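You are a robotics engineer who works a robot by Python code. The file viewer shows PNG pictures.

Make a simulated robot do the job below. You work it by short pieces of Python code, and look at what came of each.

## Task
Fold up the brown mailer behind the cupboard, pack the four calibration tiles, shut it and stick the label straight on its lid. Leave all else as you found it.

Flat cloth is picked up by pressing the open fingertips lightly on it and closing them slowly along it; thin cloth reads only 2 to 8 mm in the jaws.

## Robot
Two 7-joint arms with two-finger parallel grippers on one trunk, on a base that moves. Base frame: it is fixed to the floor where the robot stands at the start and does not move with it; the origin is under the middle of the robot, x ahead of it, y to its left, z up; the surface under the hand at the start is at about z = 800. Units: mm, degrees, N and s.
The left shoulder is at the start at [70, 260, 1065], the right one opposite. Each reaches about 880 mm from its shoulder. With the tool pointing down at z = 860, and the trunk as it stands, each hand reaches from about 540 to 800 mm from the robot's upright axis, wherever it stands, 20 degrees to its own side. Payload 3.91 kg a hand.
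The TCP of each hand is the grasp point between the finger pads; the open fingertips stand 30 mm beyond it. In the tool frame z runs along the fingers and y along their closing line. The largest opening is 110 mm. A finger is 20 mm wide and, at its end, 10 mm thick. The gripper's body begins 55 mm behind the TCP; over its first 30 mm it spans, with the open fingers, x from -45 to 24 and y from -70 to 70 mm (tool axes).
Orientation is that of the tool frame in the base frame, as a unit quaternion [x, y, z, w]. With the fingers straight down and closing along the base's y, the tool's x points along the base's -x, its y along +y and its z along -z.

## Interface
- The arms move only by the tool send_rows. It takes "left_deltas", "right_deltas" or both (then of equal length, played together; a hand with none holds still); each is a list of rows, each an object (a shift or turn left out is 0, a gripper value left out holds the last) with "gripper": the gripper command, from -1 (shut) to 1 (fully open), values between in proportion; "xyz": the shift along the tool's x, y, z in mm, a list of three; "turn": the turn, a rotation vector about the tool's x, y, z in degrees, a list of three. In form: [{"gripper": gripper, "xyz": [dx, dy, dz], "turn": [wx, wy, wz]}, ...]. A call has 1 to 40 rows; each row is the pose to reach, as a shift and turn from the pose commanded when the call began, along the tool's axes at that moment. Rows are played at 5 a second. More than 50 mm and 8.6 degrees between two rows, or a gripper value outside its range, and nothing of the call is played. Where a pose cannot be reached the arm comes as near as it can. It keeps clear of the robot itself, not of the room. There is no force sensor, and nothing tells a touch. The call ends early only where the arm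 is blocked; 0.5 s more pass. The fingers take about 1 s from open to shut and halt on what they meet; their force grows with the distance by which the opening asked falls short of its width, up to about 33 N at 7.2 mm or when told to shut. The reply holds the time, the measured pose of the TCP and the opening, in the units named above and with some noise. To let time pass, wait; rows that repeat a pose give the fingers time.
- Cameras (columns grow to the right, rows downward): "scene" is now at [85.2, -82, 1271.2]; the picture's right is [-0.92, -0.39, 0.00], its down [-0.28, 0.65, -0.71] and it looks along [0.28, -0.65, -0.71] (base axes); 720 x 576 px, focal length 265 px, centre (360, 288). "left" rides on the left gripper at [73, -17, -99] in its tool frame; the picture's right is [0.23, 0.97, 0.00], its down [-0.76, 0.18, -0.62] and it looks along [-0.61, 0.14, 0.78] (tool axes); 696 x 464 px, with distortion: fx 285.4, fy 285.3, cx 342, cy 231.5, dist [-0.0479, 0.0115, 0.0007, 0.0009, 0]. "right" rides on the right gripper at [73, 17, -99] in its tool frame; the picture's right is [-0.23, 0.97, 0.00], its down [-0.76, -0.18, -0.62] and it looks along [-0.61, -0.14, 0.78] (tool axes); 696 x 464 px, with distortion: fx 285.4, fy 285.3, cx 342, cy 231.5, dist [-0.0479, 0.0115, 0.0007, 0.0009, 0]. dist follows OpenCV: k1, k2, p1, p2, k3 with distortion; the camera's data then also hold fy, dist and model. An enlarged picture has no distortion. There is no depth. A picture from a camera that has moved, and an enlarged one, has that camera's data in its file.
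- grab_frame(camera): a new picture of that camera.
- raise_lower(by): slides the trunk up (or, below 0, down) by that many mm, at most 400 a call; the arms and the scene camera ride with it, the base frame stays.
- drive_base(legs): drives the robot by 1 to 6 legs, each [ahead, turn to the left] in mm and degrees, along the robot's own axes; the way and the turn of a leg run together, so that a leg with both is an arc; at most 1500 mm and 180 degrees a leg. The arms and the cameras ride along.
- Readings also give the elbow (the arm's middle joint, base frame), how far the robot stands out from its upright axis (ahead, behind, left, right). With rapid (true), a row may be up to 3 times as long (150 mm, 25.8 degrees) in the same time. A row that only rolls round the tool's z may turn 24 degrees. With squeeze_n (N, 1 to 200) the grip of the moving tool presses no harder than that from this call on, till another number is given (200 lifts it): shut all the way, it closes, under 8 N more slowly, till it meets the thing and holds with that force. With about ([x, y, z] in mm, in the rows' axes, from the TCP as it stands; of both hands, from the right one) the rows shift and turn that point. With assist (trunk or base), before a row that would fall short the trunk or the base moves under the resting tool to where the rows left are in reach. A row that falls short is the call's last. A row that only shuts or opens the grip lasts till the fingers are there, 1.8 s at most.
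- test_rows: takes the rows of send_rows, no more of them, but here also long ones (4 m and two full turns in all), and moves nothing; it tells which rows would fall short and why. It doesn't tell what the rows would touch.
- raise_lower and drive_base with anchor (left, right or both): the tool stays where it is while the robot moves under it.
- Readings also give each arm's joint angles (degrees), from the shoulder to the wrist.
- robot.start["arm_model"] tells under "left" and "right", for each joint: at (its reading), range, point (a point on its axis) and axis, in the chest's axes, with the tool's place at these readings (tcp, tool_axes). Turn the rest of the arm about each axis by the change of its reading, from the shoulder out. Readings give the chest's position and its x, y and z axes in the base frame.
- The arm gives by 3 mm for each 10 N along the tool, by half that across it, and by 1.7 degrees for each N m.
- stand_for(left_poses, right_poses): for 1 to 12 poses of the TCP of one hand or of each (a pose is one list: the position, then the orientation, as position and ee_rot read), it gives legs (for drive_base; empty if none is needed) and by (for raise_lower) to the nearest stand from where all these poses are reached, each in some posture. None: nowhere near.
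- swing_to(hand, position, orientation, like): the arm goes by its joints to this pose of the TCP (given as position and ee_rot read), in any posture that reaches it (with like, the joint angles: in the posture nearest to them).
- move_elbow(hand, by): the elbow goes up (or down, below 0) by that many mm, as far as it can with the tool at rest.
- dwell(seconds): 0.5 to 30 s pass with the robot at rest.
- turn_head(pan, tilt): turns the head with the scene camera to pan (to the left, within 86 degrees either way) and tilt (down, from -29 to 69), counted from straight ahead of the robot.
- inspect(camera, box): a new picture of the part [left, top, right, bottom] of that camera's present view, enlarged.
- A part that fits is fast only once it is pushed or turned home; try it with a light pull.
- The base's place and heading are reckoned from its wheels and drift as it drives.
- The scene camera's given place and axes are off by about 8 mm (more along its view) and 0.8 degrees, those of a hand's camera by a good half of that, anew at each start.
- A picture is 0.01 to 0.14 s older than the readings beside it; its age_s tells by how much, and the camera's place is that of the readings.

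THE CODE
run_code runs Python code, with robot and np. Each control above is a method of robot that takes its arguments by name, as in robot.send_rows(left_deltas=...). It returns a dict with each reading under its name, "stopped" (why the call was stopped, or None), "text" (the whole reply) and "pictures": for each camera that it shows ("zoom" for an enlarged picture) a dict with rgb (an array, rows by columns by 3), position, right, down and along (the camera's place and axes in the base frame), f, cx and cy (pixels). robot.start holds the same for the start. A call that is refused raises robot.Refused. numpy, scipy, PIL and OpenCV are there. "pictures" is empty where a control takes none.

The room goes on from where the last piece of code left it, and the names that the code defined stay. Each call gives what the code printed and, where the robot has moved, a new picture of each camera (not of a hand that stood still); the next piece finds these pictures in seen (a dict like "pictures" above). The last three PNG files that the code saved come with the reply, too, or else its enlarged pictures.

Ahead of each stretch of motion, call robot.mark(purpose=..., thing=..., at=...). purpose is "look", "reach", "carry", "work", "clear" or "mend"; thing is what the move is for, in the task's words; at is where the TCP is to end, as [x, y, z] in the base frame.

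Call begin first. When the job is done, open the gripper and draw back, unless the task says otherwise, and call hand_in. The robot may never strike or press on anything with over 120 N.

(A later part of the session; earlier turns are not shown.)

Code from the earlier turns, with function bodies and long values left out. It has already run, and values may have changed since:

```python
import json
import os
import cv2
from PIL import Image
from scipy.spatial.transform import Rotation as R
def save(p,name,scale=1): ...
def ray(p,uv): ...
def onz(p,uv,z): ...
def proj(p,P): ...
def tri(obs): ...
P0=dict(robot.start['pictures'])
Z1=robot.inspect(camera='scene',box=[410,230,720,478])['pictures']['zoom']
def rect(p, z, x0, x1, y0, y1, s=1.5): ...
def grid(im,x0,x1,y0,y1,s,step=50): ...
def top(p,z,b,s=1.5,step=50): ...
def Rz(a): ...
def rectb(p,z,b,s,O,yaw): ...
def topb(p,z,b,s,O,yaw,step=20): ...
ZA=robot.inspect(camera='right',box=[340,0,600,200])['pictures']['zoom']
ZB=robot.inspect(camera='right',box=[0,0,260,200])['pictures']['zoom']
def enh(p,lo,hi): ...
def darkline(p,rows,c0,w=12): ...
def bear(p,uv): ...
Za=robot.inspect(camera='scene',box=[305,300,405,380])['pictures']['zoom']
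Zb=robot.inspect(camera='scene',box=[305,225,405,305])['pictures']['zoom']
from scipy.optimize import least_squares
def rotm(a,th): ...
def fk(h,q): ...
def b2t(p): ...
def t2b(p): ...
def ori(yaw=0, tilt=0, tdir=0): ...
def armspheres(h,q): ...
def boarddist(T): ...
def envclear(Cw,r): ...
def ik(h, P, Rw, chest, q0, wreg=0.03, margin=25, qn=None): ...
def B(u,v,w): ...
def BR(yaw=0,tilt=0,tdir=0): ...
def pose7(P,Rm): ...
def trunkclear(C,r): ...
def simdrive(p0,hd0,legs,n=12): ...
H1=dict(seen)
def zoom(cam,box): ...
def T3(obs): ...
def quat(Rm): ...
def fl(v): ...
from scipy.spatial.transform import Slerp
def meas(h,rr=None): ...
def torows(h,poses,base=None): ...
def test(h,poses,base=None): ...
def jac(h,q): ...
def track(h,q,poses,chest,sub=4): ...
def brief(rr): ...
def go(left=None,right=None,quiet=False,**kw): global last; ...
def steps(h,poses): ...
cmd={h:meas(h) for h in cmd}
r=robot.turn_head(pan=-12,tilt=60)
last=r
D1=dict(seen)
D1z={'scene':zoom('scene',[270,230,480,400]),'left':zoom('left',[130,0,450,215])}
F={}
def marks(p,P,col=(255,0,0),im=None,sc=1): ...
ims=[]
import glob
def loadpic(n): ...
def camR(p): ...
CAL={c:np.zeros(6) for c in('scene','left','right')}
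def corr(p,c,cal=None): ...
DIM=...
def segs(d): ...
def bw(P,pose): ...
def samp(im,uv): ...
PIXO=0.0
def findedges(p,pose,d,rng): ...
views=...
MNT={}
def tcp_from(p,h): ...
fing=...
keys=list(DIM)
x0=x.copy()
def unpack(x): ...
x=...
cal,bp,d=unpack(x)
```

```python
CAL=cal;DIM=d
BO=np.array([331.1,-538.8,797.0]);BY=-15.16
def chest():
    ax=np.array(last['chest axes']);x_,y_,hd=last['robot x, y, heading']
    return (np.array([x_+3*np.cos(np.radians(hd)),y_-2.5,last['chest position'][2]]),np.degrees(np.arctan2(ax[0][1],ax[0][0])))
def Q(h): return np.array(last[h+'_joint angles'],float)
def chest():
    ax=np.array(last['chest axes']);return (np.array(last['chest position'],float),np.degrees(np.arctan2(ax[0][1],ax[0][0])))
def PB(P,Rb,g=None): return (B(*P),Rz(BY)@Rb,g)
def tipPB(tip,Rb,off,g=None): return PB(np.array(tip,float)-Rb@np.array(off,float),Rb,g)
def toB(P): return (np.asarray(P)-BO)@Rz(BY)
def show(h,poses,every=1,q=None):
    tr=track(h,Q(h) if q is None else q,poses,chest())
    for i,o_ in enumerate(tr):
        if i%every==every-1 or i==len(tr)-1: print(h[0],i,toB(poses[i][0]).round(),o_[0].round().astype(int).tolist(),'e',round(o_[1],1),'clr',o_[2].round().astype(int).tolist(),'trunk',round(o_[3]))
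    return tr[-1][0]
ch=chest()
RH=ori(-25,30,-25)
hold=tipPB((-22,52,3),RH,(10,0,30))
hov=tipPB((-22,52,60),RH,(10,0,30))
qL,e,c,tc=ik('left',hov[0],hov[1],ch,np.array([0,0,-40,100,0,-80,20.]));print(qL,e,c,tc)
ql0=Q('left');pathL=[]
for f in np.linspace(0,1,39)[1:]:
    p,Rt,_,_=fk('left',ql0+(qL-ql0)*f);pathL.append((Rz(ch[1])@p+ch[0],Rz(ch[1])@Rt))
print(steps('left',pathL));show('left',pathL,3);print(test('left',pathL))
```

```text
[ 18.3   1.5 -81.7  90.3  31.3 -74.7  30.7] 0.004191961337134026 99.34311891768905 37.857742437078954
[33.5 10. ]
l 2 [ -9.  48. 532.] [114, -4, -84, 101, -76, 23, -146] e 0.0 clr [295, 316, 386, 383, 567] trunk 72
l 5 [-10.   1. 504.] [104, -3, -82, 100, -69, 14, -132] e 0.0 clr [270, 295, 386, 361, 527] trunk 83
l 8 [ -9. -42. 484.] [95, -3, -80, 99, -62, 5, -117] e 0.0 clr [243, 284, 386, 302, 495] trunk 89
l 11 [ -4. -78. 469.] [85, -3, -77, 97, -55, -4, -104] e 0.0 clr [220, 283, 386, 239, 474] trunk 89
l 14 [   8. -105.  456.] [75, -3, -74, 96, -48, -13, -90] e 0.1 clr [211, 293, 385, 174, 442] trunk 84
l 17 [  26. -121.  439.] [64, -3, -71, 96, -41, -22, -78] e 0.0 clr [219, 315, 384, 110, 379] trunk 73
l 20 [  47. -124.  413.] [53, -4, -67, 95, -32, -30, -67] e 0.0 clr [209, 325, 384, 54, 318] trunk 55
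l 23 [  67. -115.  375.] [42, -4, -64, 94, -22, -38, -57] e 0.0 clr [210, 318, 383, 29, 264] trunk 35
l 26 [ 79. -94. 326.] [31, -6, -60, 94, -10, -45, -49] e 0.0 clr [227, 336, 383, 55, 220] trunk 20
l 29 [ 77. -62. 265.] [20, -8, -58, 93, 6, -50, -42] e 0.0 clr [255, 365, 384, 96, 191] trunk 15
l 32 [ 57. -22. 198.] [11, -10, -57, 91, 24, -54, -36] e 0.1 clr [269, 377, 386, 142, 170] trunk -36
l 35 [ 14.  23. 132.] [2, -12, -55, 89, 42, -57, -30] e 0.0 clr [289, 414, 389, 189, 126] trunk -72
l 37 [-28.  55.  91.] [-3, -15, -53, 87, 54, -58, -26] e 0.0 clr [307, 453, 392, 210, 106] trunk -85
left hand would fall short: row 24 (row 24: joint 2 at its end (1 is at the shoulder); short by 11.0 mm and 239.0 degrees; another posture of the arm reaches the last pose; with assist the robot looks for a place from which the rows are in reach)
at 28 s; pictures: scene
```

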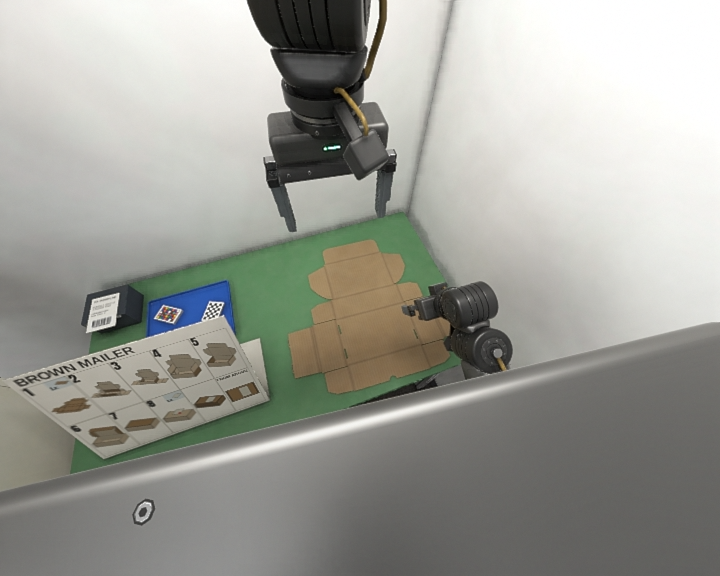

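```python
def lerp(a,b,n,ease=False):
    sl=Slerp([0,1],R.from_matrix([a[1],b[1]]));out=[]
    ga=a[2] if len(a)>2 else None;gb=b[2] if len(b)>2 else None
    for f in np.linspace(0,1,n+1)[1:]:
        if ease: f=0.5*(f+f*f*(3-2*f))
        out.append((np.array(a[0])*(1-f)+np.array(b[0])*f,sl(f).as_matrix(),gb if ga is None or gb is None else ga+(gb-ga)*f))
    return out
def plan(h,keys,v=36,w=7,start=None,n=None,smooth=0):
    # polyline through key poses; rows spaced by at most v mm / w deg, or exactly n rows
    ks=[start or cmd[h]]+list(keys)
    L=np.array([max(np.linalg.norm(np.array(b[0])-a[0])/v,np.degrees(R.from_matrix(a[1].T@b[1]).magnitude())/w,1e-3) for a,b in zip(ks,ks[1:])])
    cum=np.r_[0,np.cumsum(L)];N=n or int(np.ceil(cum[-1]-1e-6));ts=np.linspace(0,cum[-1],N+1)[1:]
    sl=Slerp(cum,R.from_matrix([k[1] for k in ks]));Pk=np.array([k[0] for k in ks],float);out=[]
    for t in ts:
        i=min(np.searchsorted(cum,t-1e-9),len(ks)-1);g=ks[i][2] if len(ks[i])>2 else None
        out.append((np.array([np.interp(t,cum,Pk[:,j]) for j in range(3)]),sl(min(t,cum[-1])).as_matrix(),g))
    for it in range(smooth):
        Ps=[ks[0][0]]+[o[0] for o in out]
        out=[((Ps[i]+2*Ps[i+1]+Ps[i+2])/4,o[1],o[2]) if i<len(out)-1 else o for i,o in enumerate(out)]
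    return out
def Rx(a): return rotm((1,0,0),np.radians(a))
def Ry(a): return rotm((0,1,0),np.radians(a))
GL=84
def lidpose(th,al,v=-105.3,rad=243,dz=0,roll=5,g=GL):
    # near tip corner of the right (outer) pad, on a circle about the back crease
    c=np.array([76.5,0,1.5])+Ry(-th)@np.array([rad,0,-1.5+dz]);c[1]=v
    Rb=Ry(-th)@Rx(roll)@ori(0,al-th,0)
    return tipPB(c,Rb,(10,-g/2,30),g)
hovR=lidpose(0,42,v=-113,dz=35)
pR=plan('right',[hovR]);qh=show('right',pR,3)
ths=[0,10,20,30,45,60,75,90,105,120]
def alf(th): return np.interp(th,[0,20,45,90,125],[42,42,50,72,100])
show('right',[lidpose(t,alf(t)) for t in ths],q=qh)
for f in np.linspace(0,1,13):
    C,r_,p,Rt=armspheres('left',ql0+(qL-ql0)*f);print(toB(Rz(ch[1])@p+ch[0]).round(),envclear(C@Rz(ch[1]).T+ch[0],r_).min(0).round(),round(trunkclear(C,r_)[1:].min()))
```

```text
r 2 [  59. -103.  173.] [-4, 0, -3, 117, -1, -81, 0] e 0.1 clr [125, 401, 850, 381, 185] trunk 31
r 5 [152. -92. 134.] [6, -2, -2, 96, -1, -67, 0] e 0.0 clr [127, 313, 845, 385, 138] trunk 21
r 8 [245. -81.  94.] [19, -4, -1, 69, -2, -50, 0] e 0.0 clr [130, 224, 846, 386, 90] trunk 33
r 10 [307. -74.  68.] [33, -4, 0, 42, -2, -32, 1] e 0.0 clr [132, 165, 854, 382, 59] trunk 37
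r 0 [307. -66.  33.] [40, -5, 1, 20, -1, -18, 1] e 0.0 clr [137, 165, 856, 379, 24] trunk 44
r 1 [303. -66.  75.] [31, -5, 0, 46, -2, -35, 1] e 0.0 clr [139, 169, 849, 380, 66] trunk 34
r 2 [292. -66. 116.] [26, -5, 0, 61, -3, -46, 1] e 0.1 clr [139, 181, 846, 383, 107] trunk 32
r 3 [272. -66. 153.] [21, -5, 0, 75, -4, -51, 1] e 0.1 clr [141, 205, 841, 382, 137] trunk 30
r 4 [230. -66. 202.] [14, -5, -1, 93, -6, -57, 1] e 0.0 clr [144, 253, 834, 377, 175] trunk 27
r 5 [176. -66. 238.] [4, -5, -1, 108, -7, -55, 1] e 0.0 clr [148, 313, 827, 361, 187] trunk 2
r 6 [115. -66. 259.] [-7, -4, -1, 120, -8, -49, 0] e 0.0 clr [153, 381, 820, 354, 199] trunk 4
r 7 [ 49. -66. 263.] [-19, -4, -2, 127, -8, -36, -2] e 0.0 clr [158, 451, 813, 357, 188] trunk 7
r 8 [-17. -66. 249.] [-32, -3, -1, 125, -8, -9, -4] e 0.0 clr [163, 522, 809, 366, 149] trunk 14
r 9 [-78. -65. 218.] [-39, -2, -1, 114, -9, 21, -7] e 0.0 clr [168, 585, 813, 374, 97] trunk 24
[-13.  96. 569.] [325. 345. 385. 405. 614.] 61
[ -9.  46. 530.] [293. 317. 385. 382. 565.] 72
[-10.  -4. 501.] [268. 296. 385. 365. 523.] 82
[ -9. -49. 481.] [238. 284. 385. 314. 491.] 89
[ -2. -85. 466.] [216. 281. 384. 258. 470.] 91
[  12. -111.  452.] [212. 286. 383. 201. 439.] 89
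[  32. -124.  431.] [215. 299. 381. 144. 395.] 83
[  55. -122.  400.] [207. 320. 380.  91. 349.] 72
[  74. -107.  355.] [216. 323. 378.  46. 304.] 59
[ 80. -79. 296.] [241. 355. 375.  24. 261.] 46
[ 68. -40. 228.] [262. 368. 373.  36. 194.] 37
[ 33.   5. 157.] [280. 396. 370.  64. 141.] 34
[-28.  55.  91.] [307. 453. 367.  99. 106.] 38
at 28 s; pictures: none, as the robot has not moved
```

```python
hovR=lidpose(0,46,v=-113,dz=32,rad=238)
pR=plan('right',[hovR],v=40);print(test('right',pR))
robot.mark(purpose='reach',thing='brown mailer lid',at=fl(hovR[0]))
r=go(right=pR)
robot.mark(purpose='reach',thing='brown mailer base',at=fl(hov[0]))
try:
    r=robot.swing_to(hand='left',position=fl(hov[0]),orientation=quat(hov[1]),like=fl(qL));last=r;cmd['left']=(hov[0],hov[1]);brief(r)
except robot.Refused as ex: print(ex)
```

```text
every row is in reach
left: P[ 343.9 -443.8 1365.5] box[-12.5  95.  568.5] err[-0.8  0.1  0.9] rot[0. 0. 0.] open 110.1 q[123, -4, -86, 102, -84, 32, -161] elbowT[ 454. -123. 1626.]
right: P[ 599.4 -689.1  862.2] box[298.3 -74.9  65.2] err[-1.6 -1.3  1.6] rot[-0.  0.  0.] open 83.9 q[29, -4, -2, 46, -2, -29, 3] elbowT[ 297. -550. 1104.]
t 30.3 chest [-7.4, -280.2, 1420.1] base [-9.5, -283.1, -18.7] stopped None
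["right joints allow a turn about the tool's z of: [60.0, -320.0]"]
left: P[ 317.8 -479.3  887.1] box[-28.4  54.   90.1] err[-0.7 -0.7 -0.9] rot[0.  0.  0.2] open 110.1 q[18, 1, -82, 90, 32, -75, 30] elbowT[ 269.  -64. 1060.]
right: P[ 599.7 -689.4  861.9] box[298.6 -75.1  64.9] err[-1.2 -1.5  1.3] rot[-0.  0.  0.] open 83.9 q[29, -4, -2, 45, -2, -28, 3] elbowT[ 296. -546. 1108.]
t 35.0 chest [-7.4, -280.4, 1420.3] base [-9.5, -283.1, -18.7] stopped None
at 35 s; pictures: scene, right, left
```

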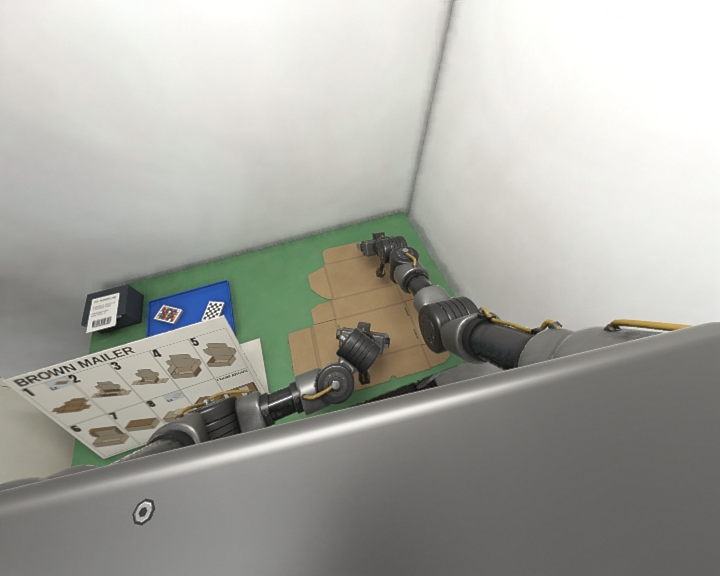

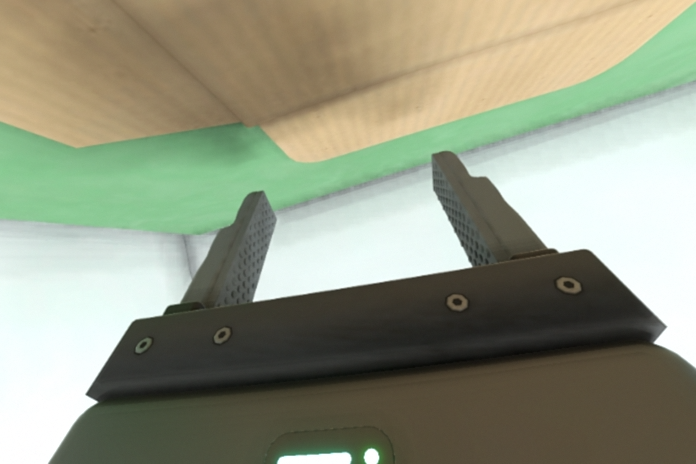

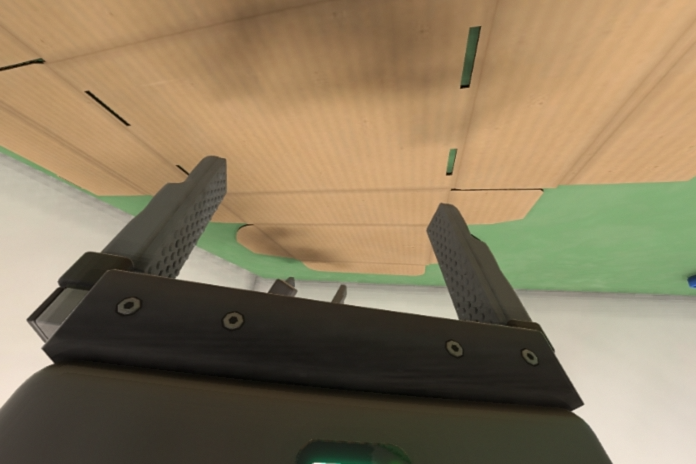

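```python
HZ=1.5
def Tm(Rm=np.eye(3),t=(0,0,0)):
    M=np.eye(4);M[:3,:3]=Rm;M[:3,3]=t;return M
def hinge(pt,axis,ang):
    Rm=rotm(axis,np.radians(ang));pt=np.array([pt[0],pt[1],HZ]);return Tm(Rm,pt-Rm@pt)
ANG0=dict(front=0,back=0,lid=0,tuck=0,dfL=0,dfR=0,efL=0,efR=0,ebL=0,ebR=0,outL=0,outR=0,rimL=0,rimR=0,inL=0,inR=0)
def panels(a):
    a={**ANG0,**a};T={'base':np.eye(4)};Pn={}
    Pn['base']=[(-76.5,-121),(-76.5,121),(76.5,121),(76.5,-121)]
    T['front']=hinge((-76.5,0),(0,1,0),a['front']);Pn['front']=[(-76.5,-118),(-151.8,-118),(-151.8,-11),(-141,0),(-151.8,11),(-151.8,118),(-76.5,118)]
    T['back']=hinge((76.5,0),(0,-1,0),a['back']);Pn['back']=[(76.5,-118),(152,-118),(152,118),(76.5,118)]
    T['lid']=T['back']@hinge((152,0),(0,-1,0),a['lid']);Pn['lid']=[(152,-110.5),(302,-110.5),(302,110.5),(152,110.5)]
    T['tuck']=T['lid']@hinge((302,0),(0,-1,0),a['tuck']);Pn['tuck']=[(302,-105.3),(354,-105.3),(366,-100),(371.3,-88),(371.3,88),(366,100),(354,105.3),(302,105.3)]
    for s,sg in(('L',1),('R',-1)):
        m=lambda L:[(u,v*sg) for u,v in L];ax=(sg,0,0)
        T['df'+s]=T['lid']@hinge((0,110.5*sg),ax,a['df'+s]);Pn['df'+s]=m([(154.5,110.5),(156,120),(160,130),(167,140),(177,150),(190,160),(217,176),(272,176),(295.6,110.5)])
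        T['ef'+s]=T['front']@hinge((0,117.7*sg),ax,a['ef'+s]);Pn['ef'+s]=m([(-79.5,117.7),(-79.5,186),(-84,190.4),(-134,190.4),(-146.5,165),(-150,117.7)])
        T['eb'+s]=T['back']@hinge((0,117.7*sg),ax,a['eb'+s]);Pn['eb'+s]=m([(79.5,117.7),(79.5,186),(84,190.4),(134,190.4),(146.5,165),(150,117.7)])
        T['out'+s]=hinge((0,121*sg),ax,a['out'+s]);Pn['out'+s]=m([(-78,121),(-78,196.3),(78,196.3),(78,121)])
        T['rim'+s]=T['out'+s]@hinge((0,196.3*sg),ax,a['rim'+s]);Pn['rim'+s]=m([(-74,196.3),(-74,203),(74,203),(74,196.3)])
        T['in'+s]=T['rim'+s]@hinge((0,203*sg),ax,a['in'+s]);Pn['in'+s]=m([(-73.9,203),(-71.3,276.4),(-55,276.4),(-53,279.3),(-29,279.3),(-27,276.4),(27,276.4),(29,279.3),(53,279.3),(55,276.4),(71.3,276.4),(73.9,203)])
        for k in(1,-1): Pn[f'slot{s}{k}']=m([(25*k,112.3),(25*k,116.8),(56.5*k,116.8),(56.5*k,112.3)]);T[f'slot{s}{k}']=T['base']
    return T,Pn
def ppt(a,name,u,v,z=3):
    return (panels(a)[0][name]@[u,v,z,1])[:3]
def overlay(p,c,a,sc=1.5,only=None,z=3,col=(255,0,0)):
    pc=corr(p,c);im=cv2.resize(np.asarray(p['rgb']).astype(np.uint8),None,fx=sc,fy=sc,interpolation=cv2.INTER_CUBIC);T,Pn=panels(a)
    for k in Pn:
        if only and not any(k.startswith(o) for o in only): continue
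        pts=np.array([(T[k]@[u,v,z,1])[:3] for u,v in Pn[k]+Pn[k][:1]])
        for a_,b_ in zip(pts,pts[1:]):
            n=max(2,int(np.linalg.norm(b_-a_)/4));W=(a_+np.linspace(0,1,n)[:,None]*(b_-a_))@Rz(BY).T+BO
            dd=W-pc['position'];ok=(dd@pc['along'])>0.4*np.linalg.norm(dd,axis=1)
            if ok.any():
                for u,v in proj(pc,W[ok]): cv2.circle(im,(int(round((u+.5)*sc-.5)),int(round((v+.5)*sc-.5))),1,col,-1)
    return im
def grab(c): return robot.grab_frame(camera=c)['pictures'][c]
def precise(h,p=None):
    P,Rm=tcp_from(p or grab(h),h);print(h,'true-cmd (box)',((P-cmd[h][0])@Rz(BY)).round(2).tolist(),'rot',(np.degrees(R.from_matrix(Rm@cmd[h][1].T).as_rotvec())@Rz(BY)).round(2).tolist(),'box',toB(P));return P,Rm
E1=dict(seen)
for h in('left','right'): precise(h,E1[h])
save(overlay(E1['left'],'left',{}),'a0.png');save(overlay(E1['right'],'right',{}),'a1.png')
```

```text
left true-cmd (box) [-0.58, 0.14, -2.31] rot [0.05, -0.02, 0.35] box [-28.3  54.8  88.7]
right true-cmd (box) [-1.56, -0.39, 1.69] rot [-0.04, 0.03, 0.07] box [298.3 -74.   65.3]
at 35 s; pictures: a0.png, a1.png
```

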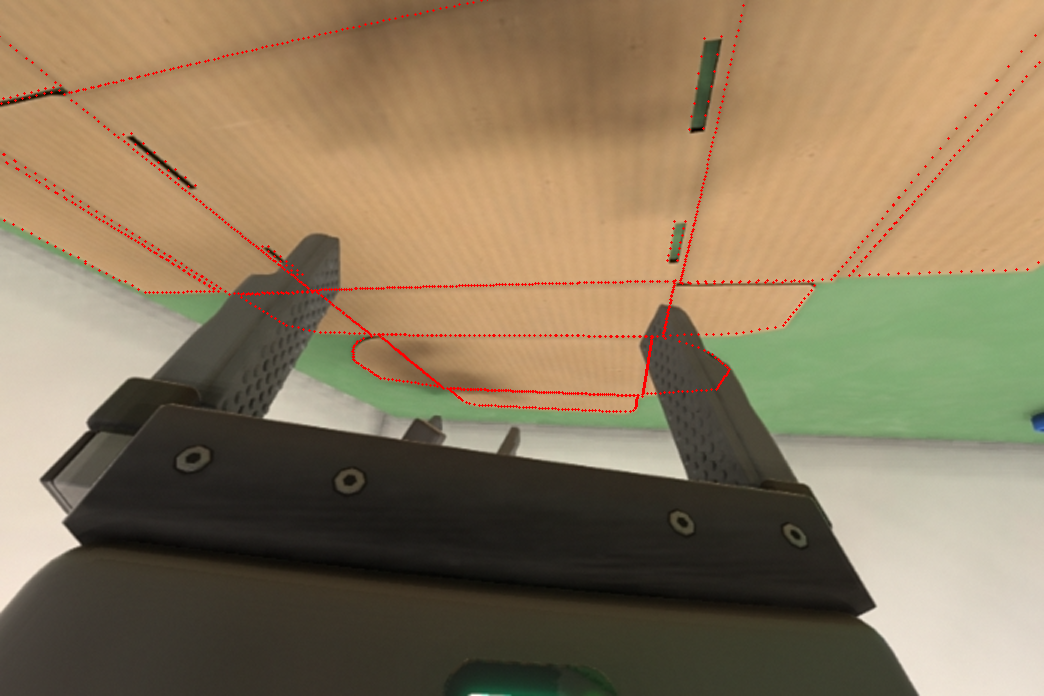

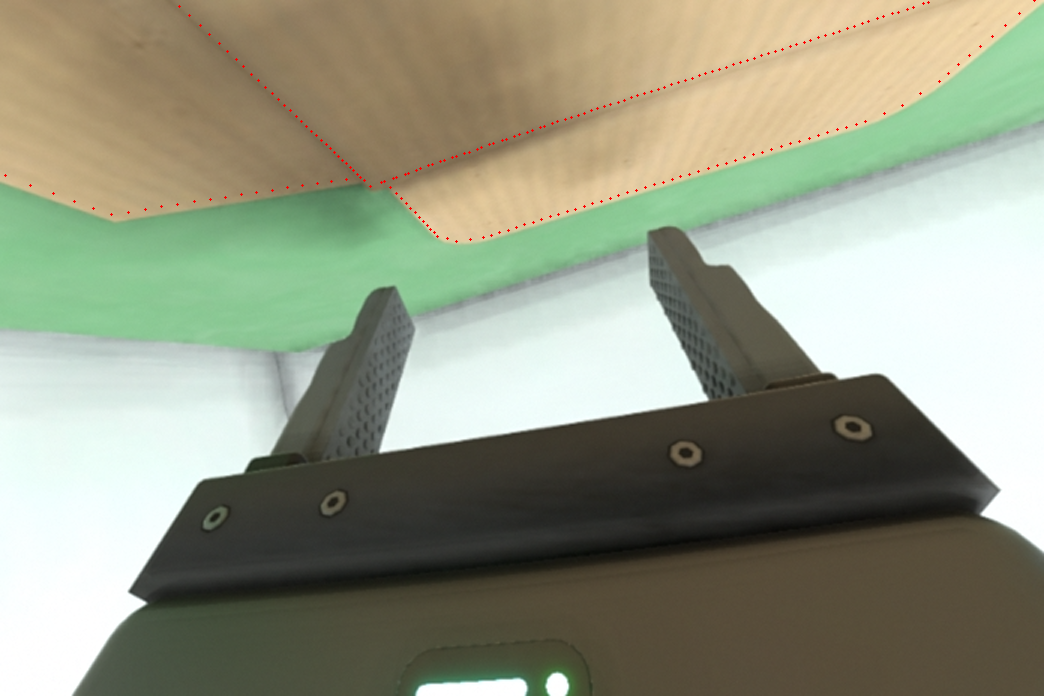

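```python
for h in('left','right'): cmd[h]=tcp_from(E1[h],h)
holdp=tipPB((-22,52,-1.5),RH,(10,0,30));hold1=tipPB((-22,52,10),RH,(10,0,30))
dn=lidpose(0,46,v=-111,dz=0,rad=238);dn1=lidpose(0,46,v=-111.5,dz=8,rad=238)
pl=plan('left',[hold1],n=3)+lerp(hold1,holdp,3);pr=plan('right',[dn1],n=3)+lerp(dn1,dn,3)
print(test('left',pl),test('right',pr))
robot.mark(purpose='reach',thing='brown mailer',at=fl(dn[0]))
r=go(left=pl,right=pr)
Pl,Rl=precise('left');Pr,Rr_=precise('right')
print('left tips',[toB(Pl+Rl@[10,y,30]) for y in(-60,60)]);print('right pad corner',toB(Pr+Rr_@[10,-42,30]),toB(Pr+Rr_@[10,-52,30]),toB(Pr+Rr_@[10,42,30]))
```

```text
every row is in reach every row is in reach
left: P[ 319.  -479.8  834.7] box[-27.1  53.8  37.7] err[ 0.6 -0.9  8.2] rot[-0.2 -0.4 -0.4] open 110.1 q[14, 0, -77, 79, 26, -63, 31] elbowT[ 243.  -72. 1056.]
right: P[ 602.6 -687.2  831.1] box[300.9 -72.2  34.1] err[ 1.  -0.6  2.5] rot[-0.5 -0.4 -0.2] open 83.8 q[35, -4, -2, 28, -1, -17, 2] elbowT[ 327. -549. 1128.]
t 36.6 chest [-9.9, -278.0, 1420.9] base [-9.5, -283.1, -18.7] stopped None
["left joints allow a turn about the tool's z of: [240.0, -40.0]", "right joints allow a turn about the tool's z of: [310.0, -320.0]"]
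left true-cmd (box) [-0.15, -0.25, 6.25] rot [-0.24, -0.49, -0.33] box [-27.9  54.4  35.7]
right true-cmd (box) [1.35, 0.45, 3.39] rot [-0.67, -0.22, -0.14] box [301.2 -71.1  35. ]
left tips [array([-47.6,  -2.6,   4.8]), array([  3.8, 105.8,   4.8])]
right pad corner [ 315.9 -110.9    3.9] [ 315.9 -120.9    3.2] [316.  -27.2  10.3]
at 37 s; pictures: scene, right, left
```

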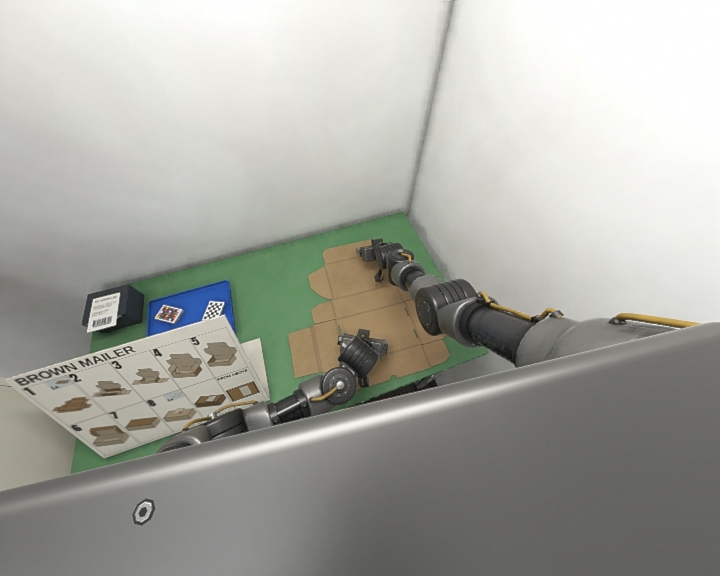

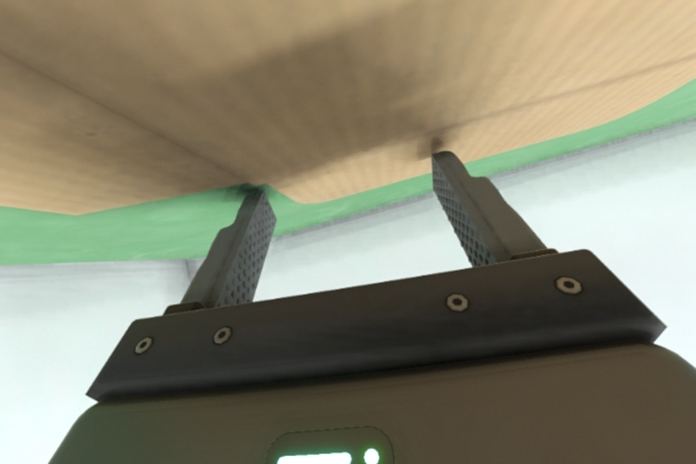

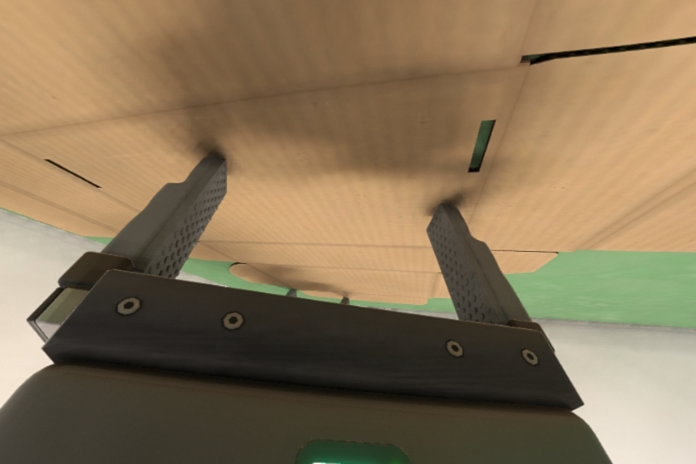

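```python
BO=np.array([331.1,-538.8,800.0])
z=zoom('right',[200,150,330,236]);save(overlay(z,'right',{},1.5),'a0.png')
```

```text
at 37 s; pictures: a0.png
```

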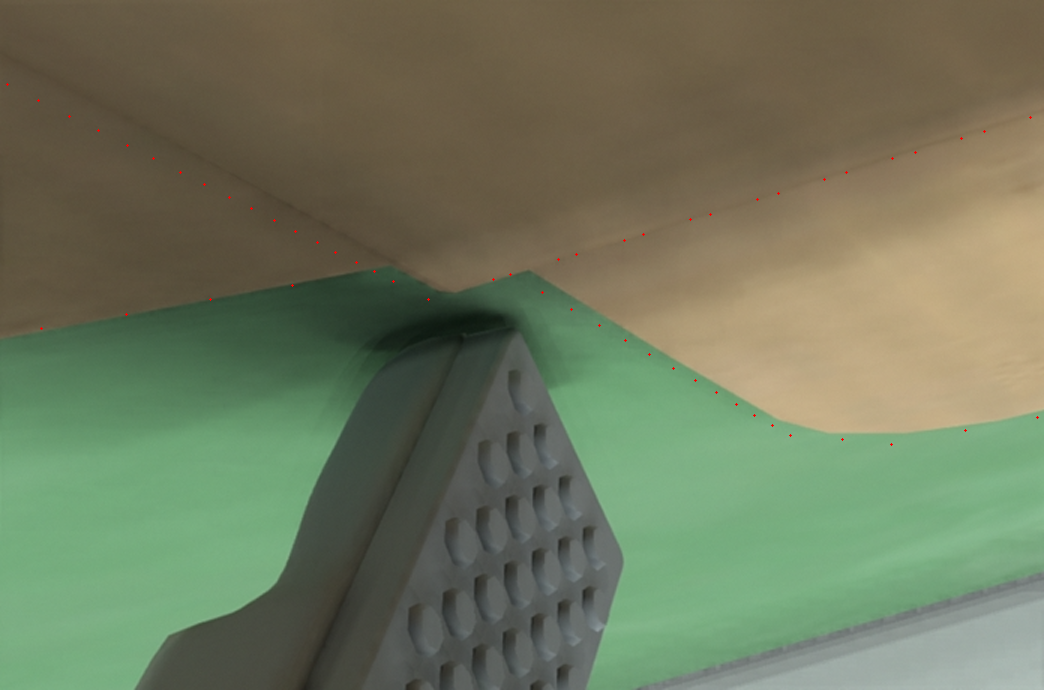

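```python
VL=-98.3;RAD=239
a=lidpose(0,46,v=-108,dz=-0.5,rad=RAD,roll=3.7);b=lidpose(0,46,v=VL,dz=-0.3,rad=RAD,roll=3.7)
def alf(th): return np.interp(th,[0,20,45,90,125],[46,46,52,74,100])
pr=[a]+lerp(a,b,3)+[b]+[lidpose(t,alf(t),v=VL,rad=RAD,roll=3.7+min(t,20)/20*3) for t in(1,3,6,10,15,20,25,30)]
print(steps('right',pr),test('right',pr))
robot.mark(purpose='work',thing='brown mailer back wall and lid',at=fl(pr[-1][0]))
r=go(right=pr)
Pl,Rl=precise('left');Pr,Rr_=precise('right')
```

```text
[21.4  1.3] every row is in reach
left: P[ 319.1 -480.   834.7] box[-27.   53.6  34.7] err[ 0.8 -1.1  8.2] rot[-0.1 -0.2  0.4] open 110.1 q[14, -1, -77, 79, 27, -64, 31] elbowT[ 241.  -70. 1053.]
right: P[ 572.7 -665.8  950.8] box[266.4 -59.4 150.8] err[ 0.3  0.9 -0.4] rot[-0.2 -0.  -0.2] open 83.9 q[19, -4, -1, 76, -6, -48, 3] elbowT[ 237. -535. 1074.]
t 40.3 chest [-8.7, -279.6, 1420.9] base [-9.5, -283.1, -18.7] stopped None
["right joints allow a turn about the tool's z of: [20.0, -310.0]"]
left true-cmd (box) [0.97, -0.99, 6.42] rot [-0.21, -0.33, 0.45] box [-26.8  53.7  32.9]
right true-cmd (box) [0.71, -1.38, -0.1] rot [-0.3, -0.02, -0.28] box [266.8 -61.7 151. ]
at 40 s; pictures: scene, right
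```

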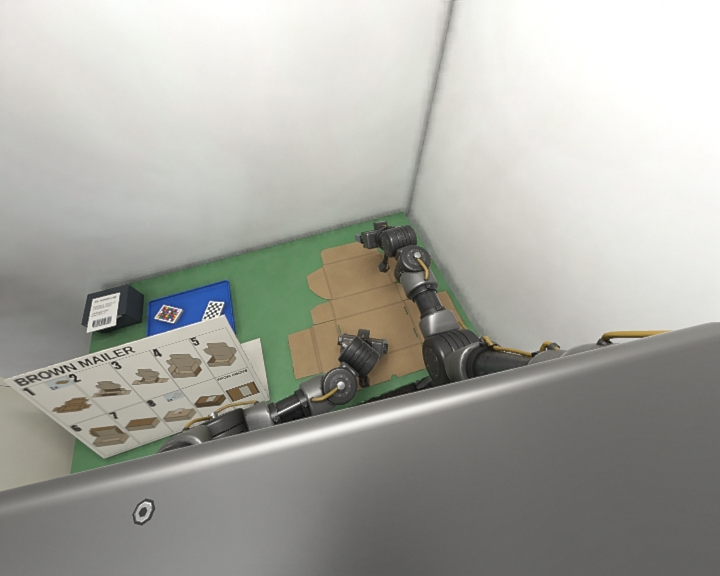

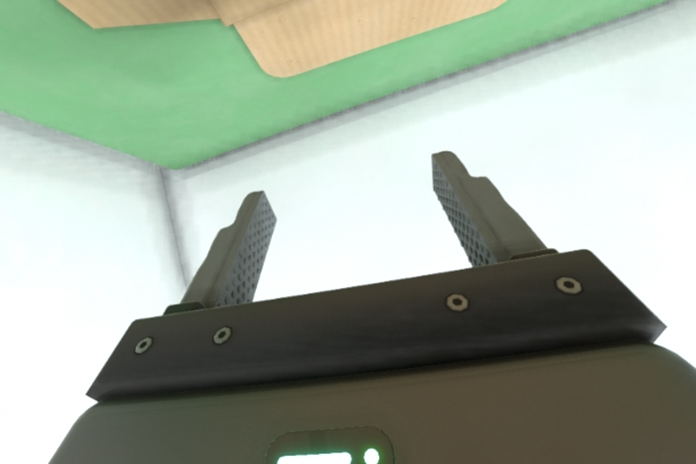

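```python
def fitflat(vs,pose,rngs=(8,4,3),fitz=False):
    pose=np.array(pose,float)
    for rng in rngs:
        E=[findedges(corr(p,c),pose,DIM,rng) for c,p in vs];S=segs(DIM)
        def res(x):
            ps=np.r_[x[:3],x[3] if fitz else pose[3]];out=[]
            for (c,p),e in zip(vs,E):
                if not e: continue
                pc=corr(p,c);Pw=onz(pc,[t[2] for t in e],ps[3]);Pb=(Pw-[ps[0],ps[1],ps[3]])@Rz(ps[2])
                A=np.array([S[t[0]][0] for t in e]);Dv=np.array([S[t[0]][1] for t in e])-A;Dv/=np.linalg.norm(Dv,axis=1,keepdims=True)
                out.append(np.cross(Dv,Pb-A)[:,2]/(0.3+0.4*np.linalg.norm(Pw-pc['position'],axis=1)/p['f']))
            return np.concatenate(out+[[(x[3]-pose[3])*0.01]])
        s=least_squares(res,pose,loss='soft_l1');pose=np.r_[s.x[:3],s.x[3] if fitz else pose[3]]
    print('fit',pose.round(2).tolist(),[len(e) for e in E],round(np.sqrt(np.mean(s.fun**2)),2));return pose
zs=zoom('scene',[270,225,480,400]);gl=grab('left');gr=seen['right']
for vs in([('scene',D1z['scene'])],[('scene',zs)],[('left',E1['left'])],[('left',gl)],[('right',gr)]): fitflat(vs,[331.1,-538.8,-15.16,802.5])
save(overlay(zs,'scene',{},1.5),'a0.png');save(overlay(gr,'right',{},1.5),'a1.png');save(overlay(gl,'left',{},1.5),'a2.png')
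```

```text
fit [330.19, -538.24, -15.14, 802.5] [126] 1.08
fit [331.55, -538.15, -14.08, 802.5] [105] 1.07
fit [329.35, -538.42, -15.11, 802.5] [35] 0.37
fit [332.22, -539.73, -13.96, 802.5] [20] 0.54
fit [331.97, -541.54, -13.83, 802.5] [30] 0.28
at 40 s; pictures: a0.png, a1.png, a2.png
```

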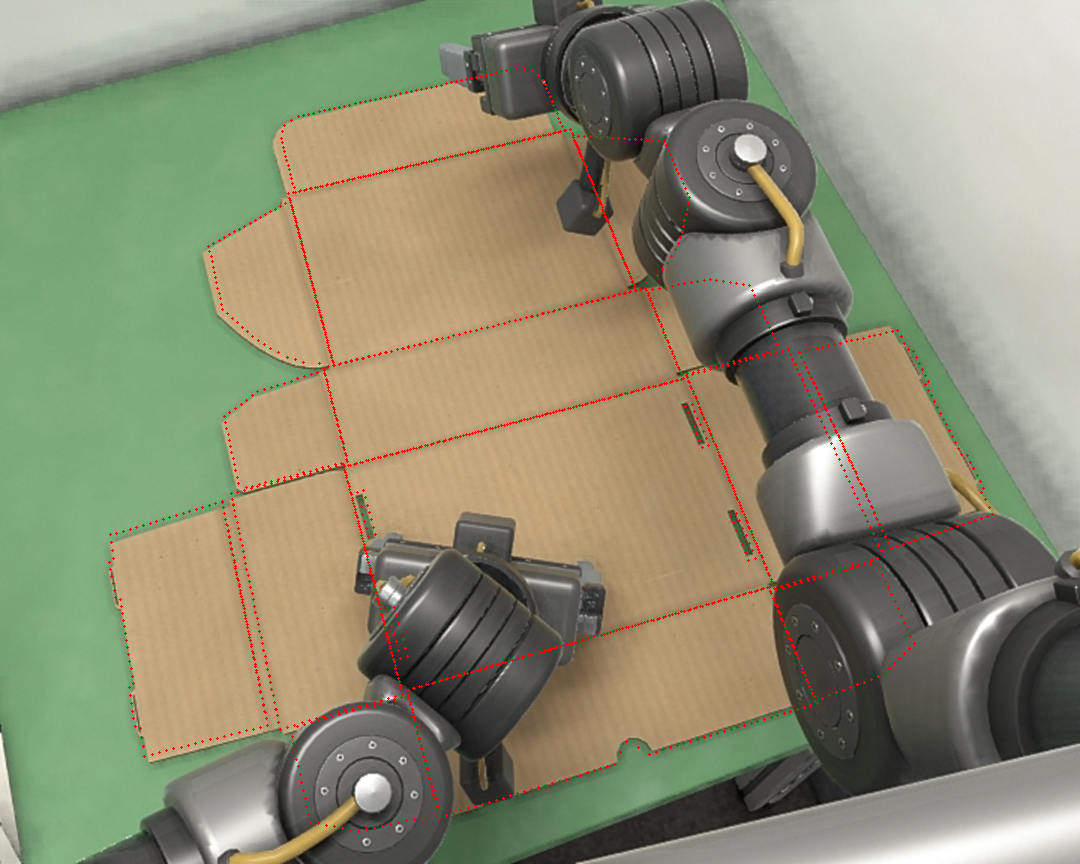

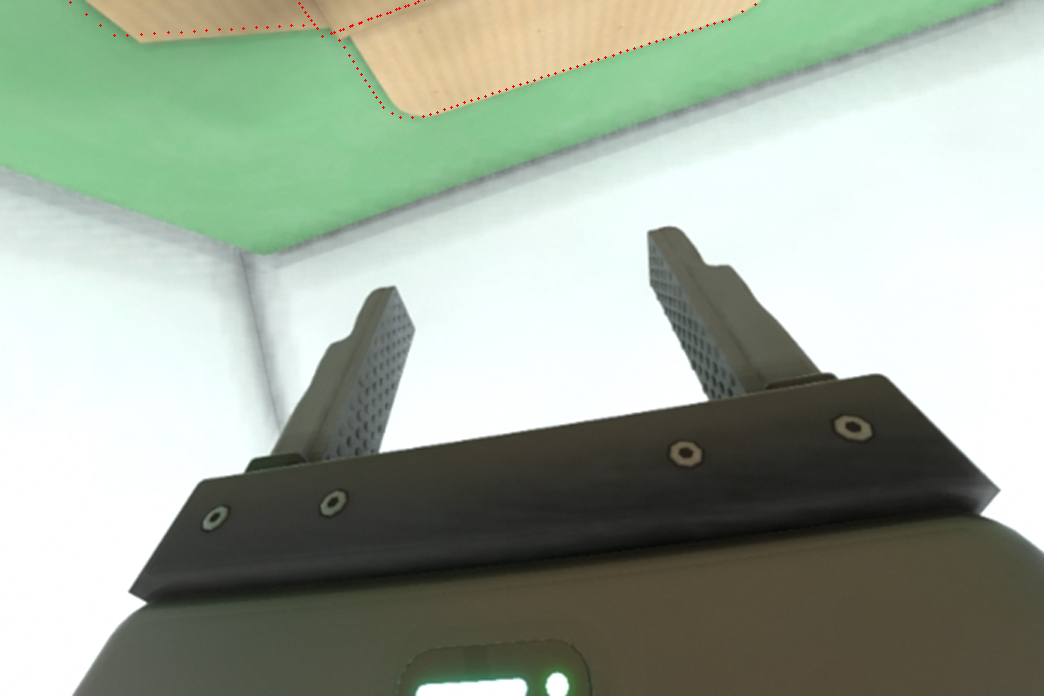

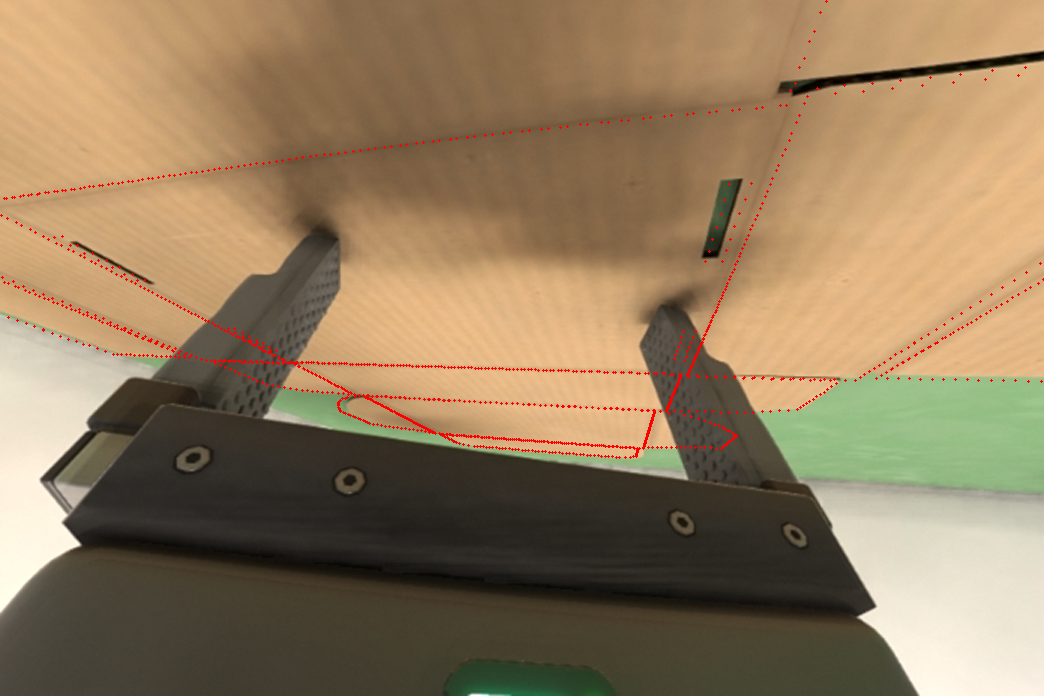

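```python
BO=np.array([331.8,-539.5,800.0]);BY=-14.0
def earpose(vpad,ztip,g,u=103,roll=2.3,al=0):
    return tipPB((u,vpad,ztip),Rx(roll)@ori(0,al,0),(0,-g/2,30),g)
hv=earpose(-198,30,94)
pr=plan('right',[hv],v=36,w=7);show('right',pr,3);print(test('right',pr))
robot.mark(purpose='mend',thing='brown mailer right back ear',at=fl(hv[0]))
r=go(right=pr)
Pr,Rr_=precise('right')
gr=grab('right');ps=fitflat([('right',gr)],[*BO[:2],BY,802.5],fitz=True)
save(overlay(gr,'right',{},1.5,z=2.5),'a0.png')
```

```text
r 2 [ 195. -102.  113.] [17, -3, 5, 80, -13, -70, 5] e 0.0 clr [111, 259, 853, 406, 137] trunk 37
r 5 [ 126. -140.   75.] [17, -1, 9, 77, -16, -88, 3] e 0.0 clr [78, 299, 866, 418, 121] trunk 43
r 6 [ 103. -152.   62.] [18, 0, 9, 75, -16, -93, 3] e 0.0 clr [67, 301, 874, 424, 108] trunk 45
every row is in reach
left: P[ 319.1 -480.   834.7] box[-26.7  54.7  34.7] err[ 0.8 -1.1  8.2] rot[-0.2 -0.3  0.4] open 110.1 q[14, -1, -77, 79, 27, -64, 31] elbowT[ 241.  -70. 1053.]
right: P[ 394.7 -710.8  861.4] box[ 102.5 -151.    61.4] err[-0.5  1.2 -0.5] rot[-0.1 -0.4 -0.4] open 94.1 q[17, 0, 9, 75, -16, -92, 3] elbowT[ 223. -564. 1067.]
t 42.3 chest [-8.9, -279.4, 1420.9] base [-9.5, -283.1, -18.7] stopped None
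["right joints allow a turn about the tool's z of: [270.0, -320.0]"]
right true-cmd (box) [-0.28, 0.5, -1.33] rot [-0.15, -0.39, -0.4] box [ 102.7 -151.7   60.5]
fit [333.14, -539.2, -14.17, 799.84] [22] 0.11
at 42 s; pictures: scene, right, a0.png
```

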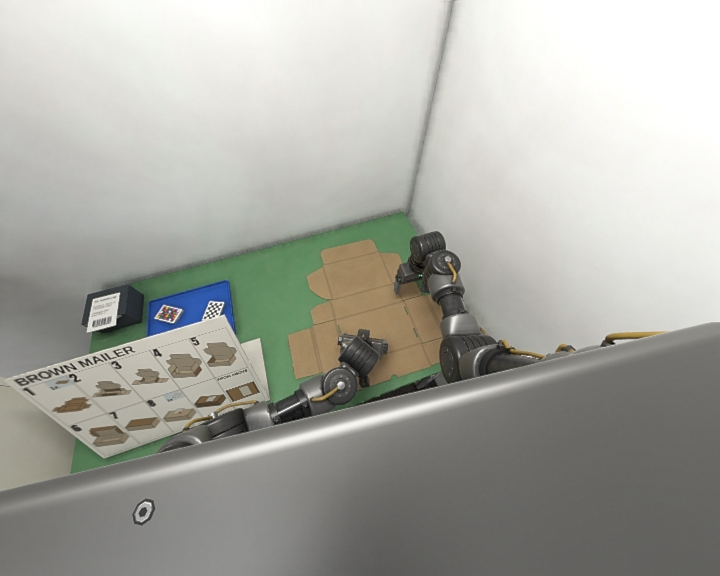

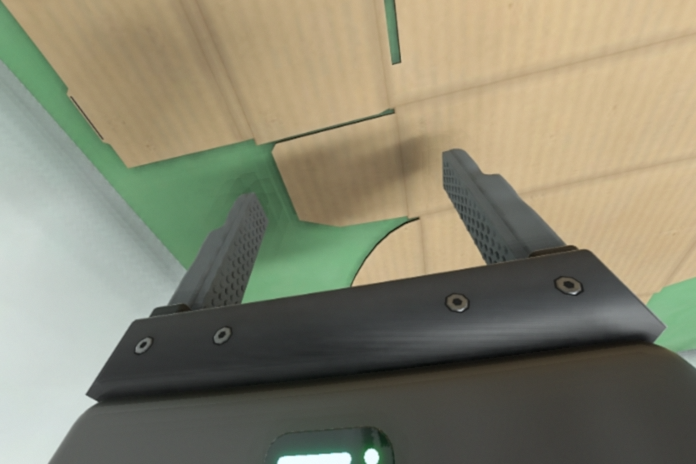

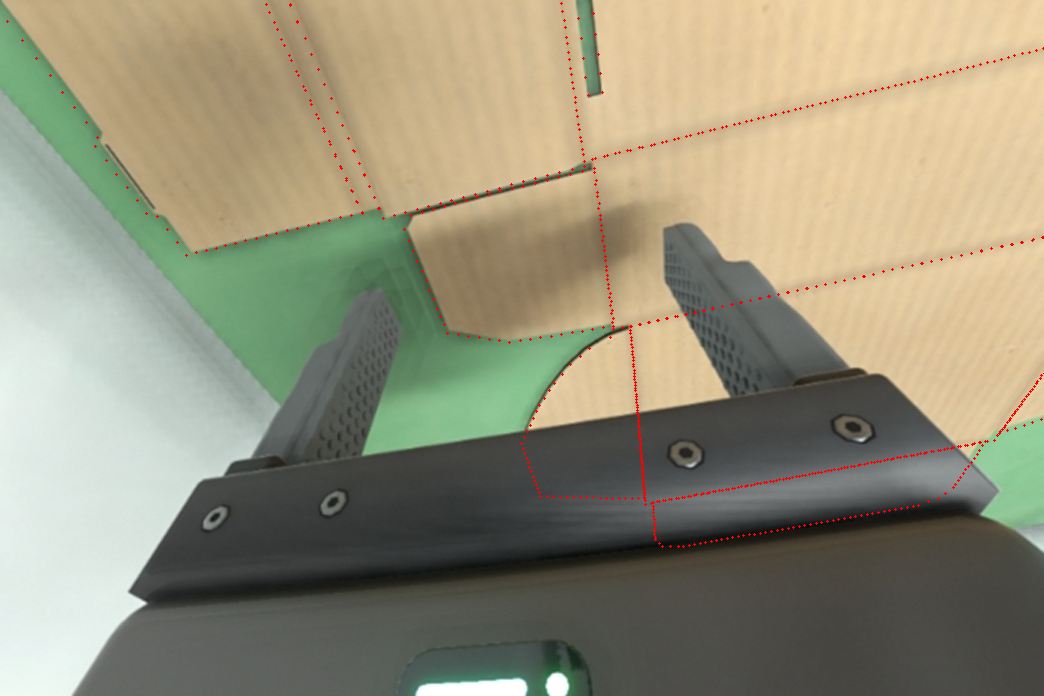

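```python
a=earpose(-197,8,94);b=earpose(-196,-1.2,94);c=earpose(-185,-1.2,94)
pr=lerp(hv,a,2)+lerp(a,b,2)+lerp(b,c,3)
robot.mark(purpose='reach',thing='brown mailer right back ear',at=fl(c[0]))
r=go(right=pr,squeeze_n=4)
Pr,Rr_=precise('right');Pl,Rl=precise('left');g=r['right_opening']
print('pad',toB(Pr+Rr_@[0,-g/2,30]),'outer',toB(Pr+Rr_@[0,-g/2-10,30]),'other',toB(Pr+Rr_@[0,g/2,30]))
z=zoom('right',[190,150,340,250]);save(z,'a0.png',1.3)
```

```text
left: P[ 319.1 -480.   834.7] box[-26.7  54.7  34.7] err[ 0.8 -1.1  8.2] rot[-0.2 -0.3  0.4] open 110.1 q[14, 0, -77, 79, 27, -64, 31] elbowT[ 241.  -70. 1053.]
right: P[ 398.9 -702.8  831.7] box[ 104.6 -142.2   31.7] err[ 1.6 -3.   1. ] rot[-0.6 -0.4 -0.4] open 95.2 q[18, 1, 5, 69, -14, -87, 5] elbowT[ 224. -571. 1068.]
t 44.0 chest [-8.8, -280.3, 1420.5] base [-9.5, -283.1, -18.7] stopped None
["right joints allow a turn about the tool's z of: [190.0, -320.0]"]
right true-cmd (box) [0.23, -2.19, 0.48] rot [-0.79, -0.36, -0.38] box [ 103.2 -141.4   31.1]
left true-cmd (box) [0.88, -1.05, 6.48] rot [-0.21, -0.35, 0.44] box [-26.6  54.7  33. ]
pad [ 103.1 -188.2   -0.1] outer [ 103.1 -198.2   -0.4] other [103.7 -93.1   2.4]
at 44 s; pictures: scene, right, a0.png
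```

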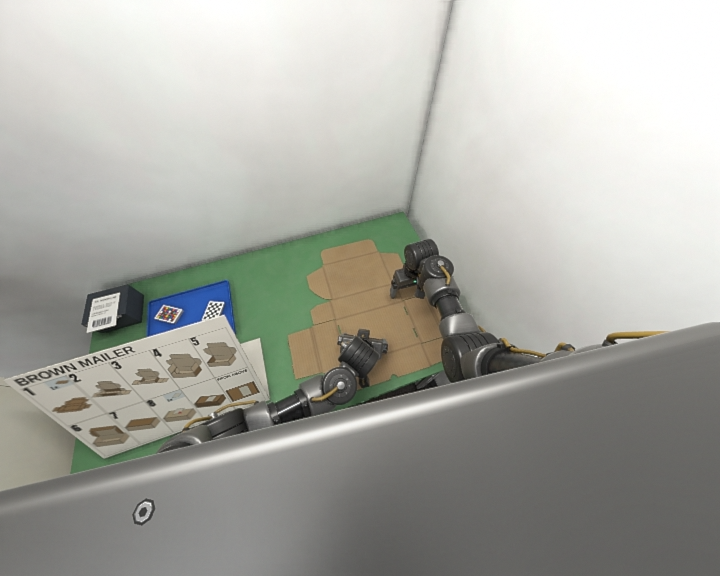

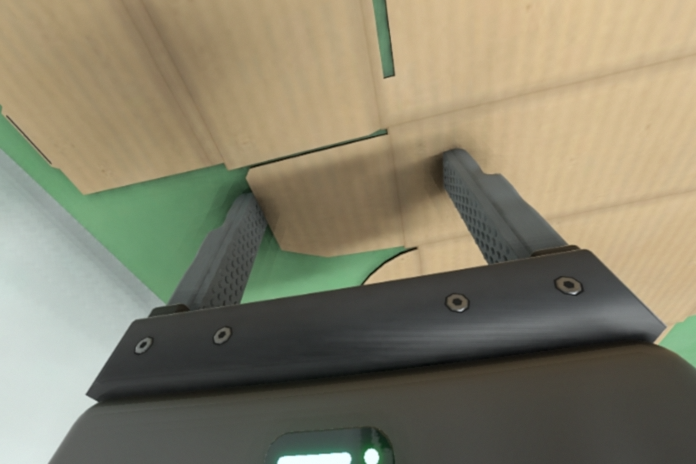

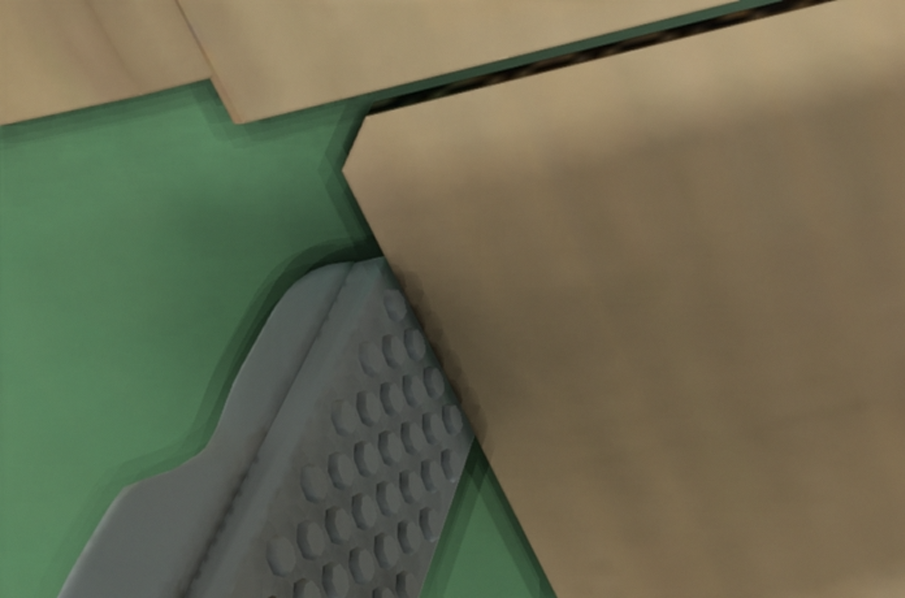

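```python
def arc(phi,L=72.7,hv=117.7,dl=5.4,mz=0):
    c,s=np.cos(np.radians(phi)),np.sin(np.radians(phi))
    return hv+L*c+1.5*s-dl, 1.5+L*s-1.5*c-mz
pr=[]
for ph,dl,mz in[(1.5,5.8,0.5),(4,5.8,0.5),(8,5.6,0.7),(14,5.4,1),(21,5,1.5),(29,4.5,2),(38,4,3),(47,3.5,4),(56,3,5),(65,2,8)]:
    v,z_=arc(ph,dl=dl,mz=mz);pr.append(earpose(-v,z_,94))
pr+= [earpose(-139,54,94),earpose(-126,50,94),earpose(-114,46,94),earpose(-103,44,94),earpose(-94,43,94)]
print(steps('right',pr),test('right',pr))
robot.mark(purpose='work',thing='brown mailer right back ear',at=fl(pr[-1][0]))
r=go(right=pr,quiet=True)
ov=grab('right')
pr=plan('right',[earpose(-117.7-47,46,94,u=108,roll=0)],v=22)
r=go(right=pr)
save(overlay(ov,'right',{'ebR':122},1.2,only=['eb','back']),'a0.png')
```

```text
[13.6  0. ] every row is in reach
left: P[ 318.5 -480.   834.7] box[-27.3  54.5  34.7] err[ 0.2 -1.2  8.2] rot[-0.  -0.3  0.4] open 110.1 q[14, -1, -77, 79, 27, -64, 31] elbowT[ 241.  -70. 1053.]
right: P[ 407.6 -681.2  874.8] box[ 107.8 -119.2   74.8] err[-0.2 -1.5 -1.2] rot[-0.1 -0.  -0.1] open 95.0 q[17, -1, 2, 78, -13, -95, 7] elbowT[ 229. -558. 1066.]
t 48.9 chest [-8.3, -280.1, 1420.5] base [-9.5, -283.1, -18.7] stopped None
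["right joints allow a turn about the tool's z of: [250.0, -250.0]"]
at 49 s; pictures: scene, right, a0.png
```

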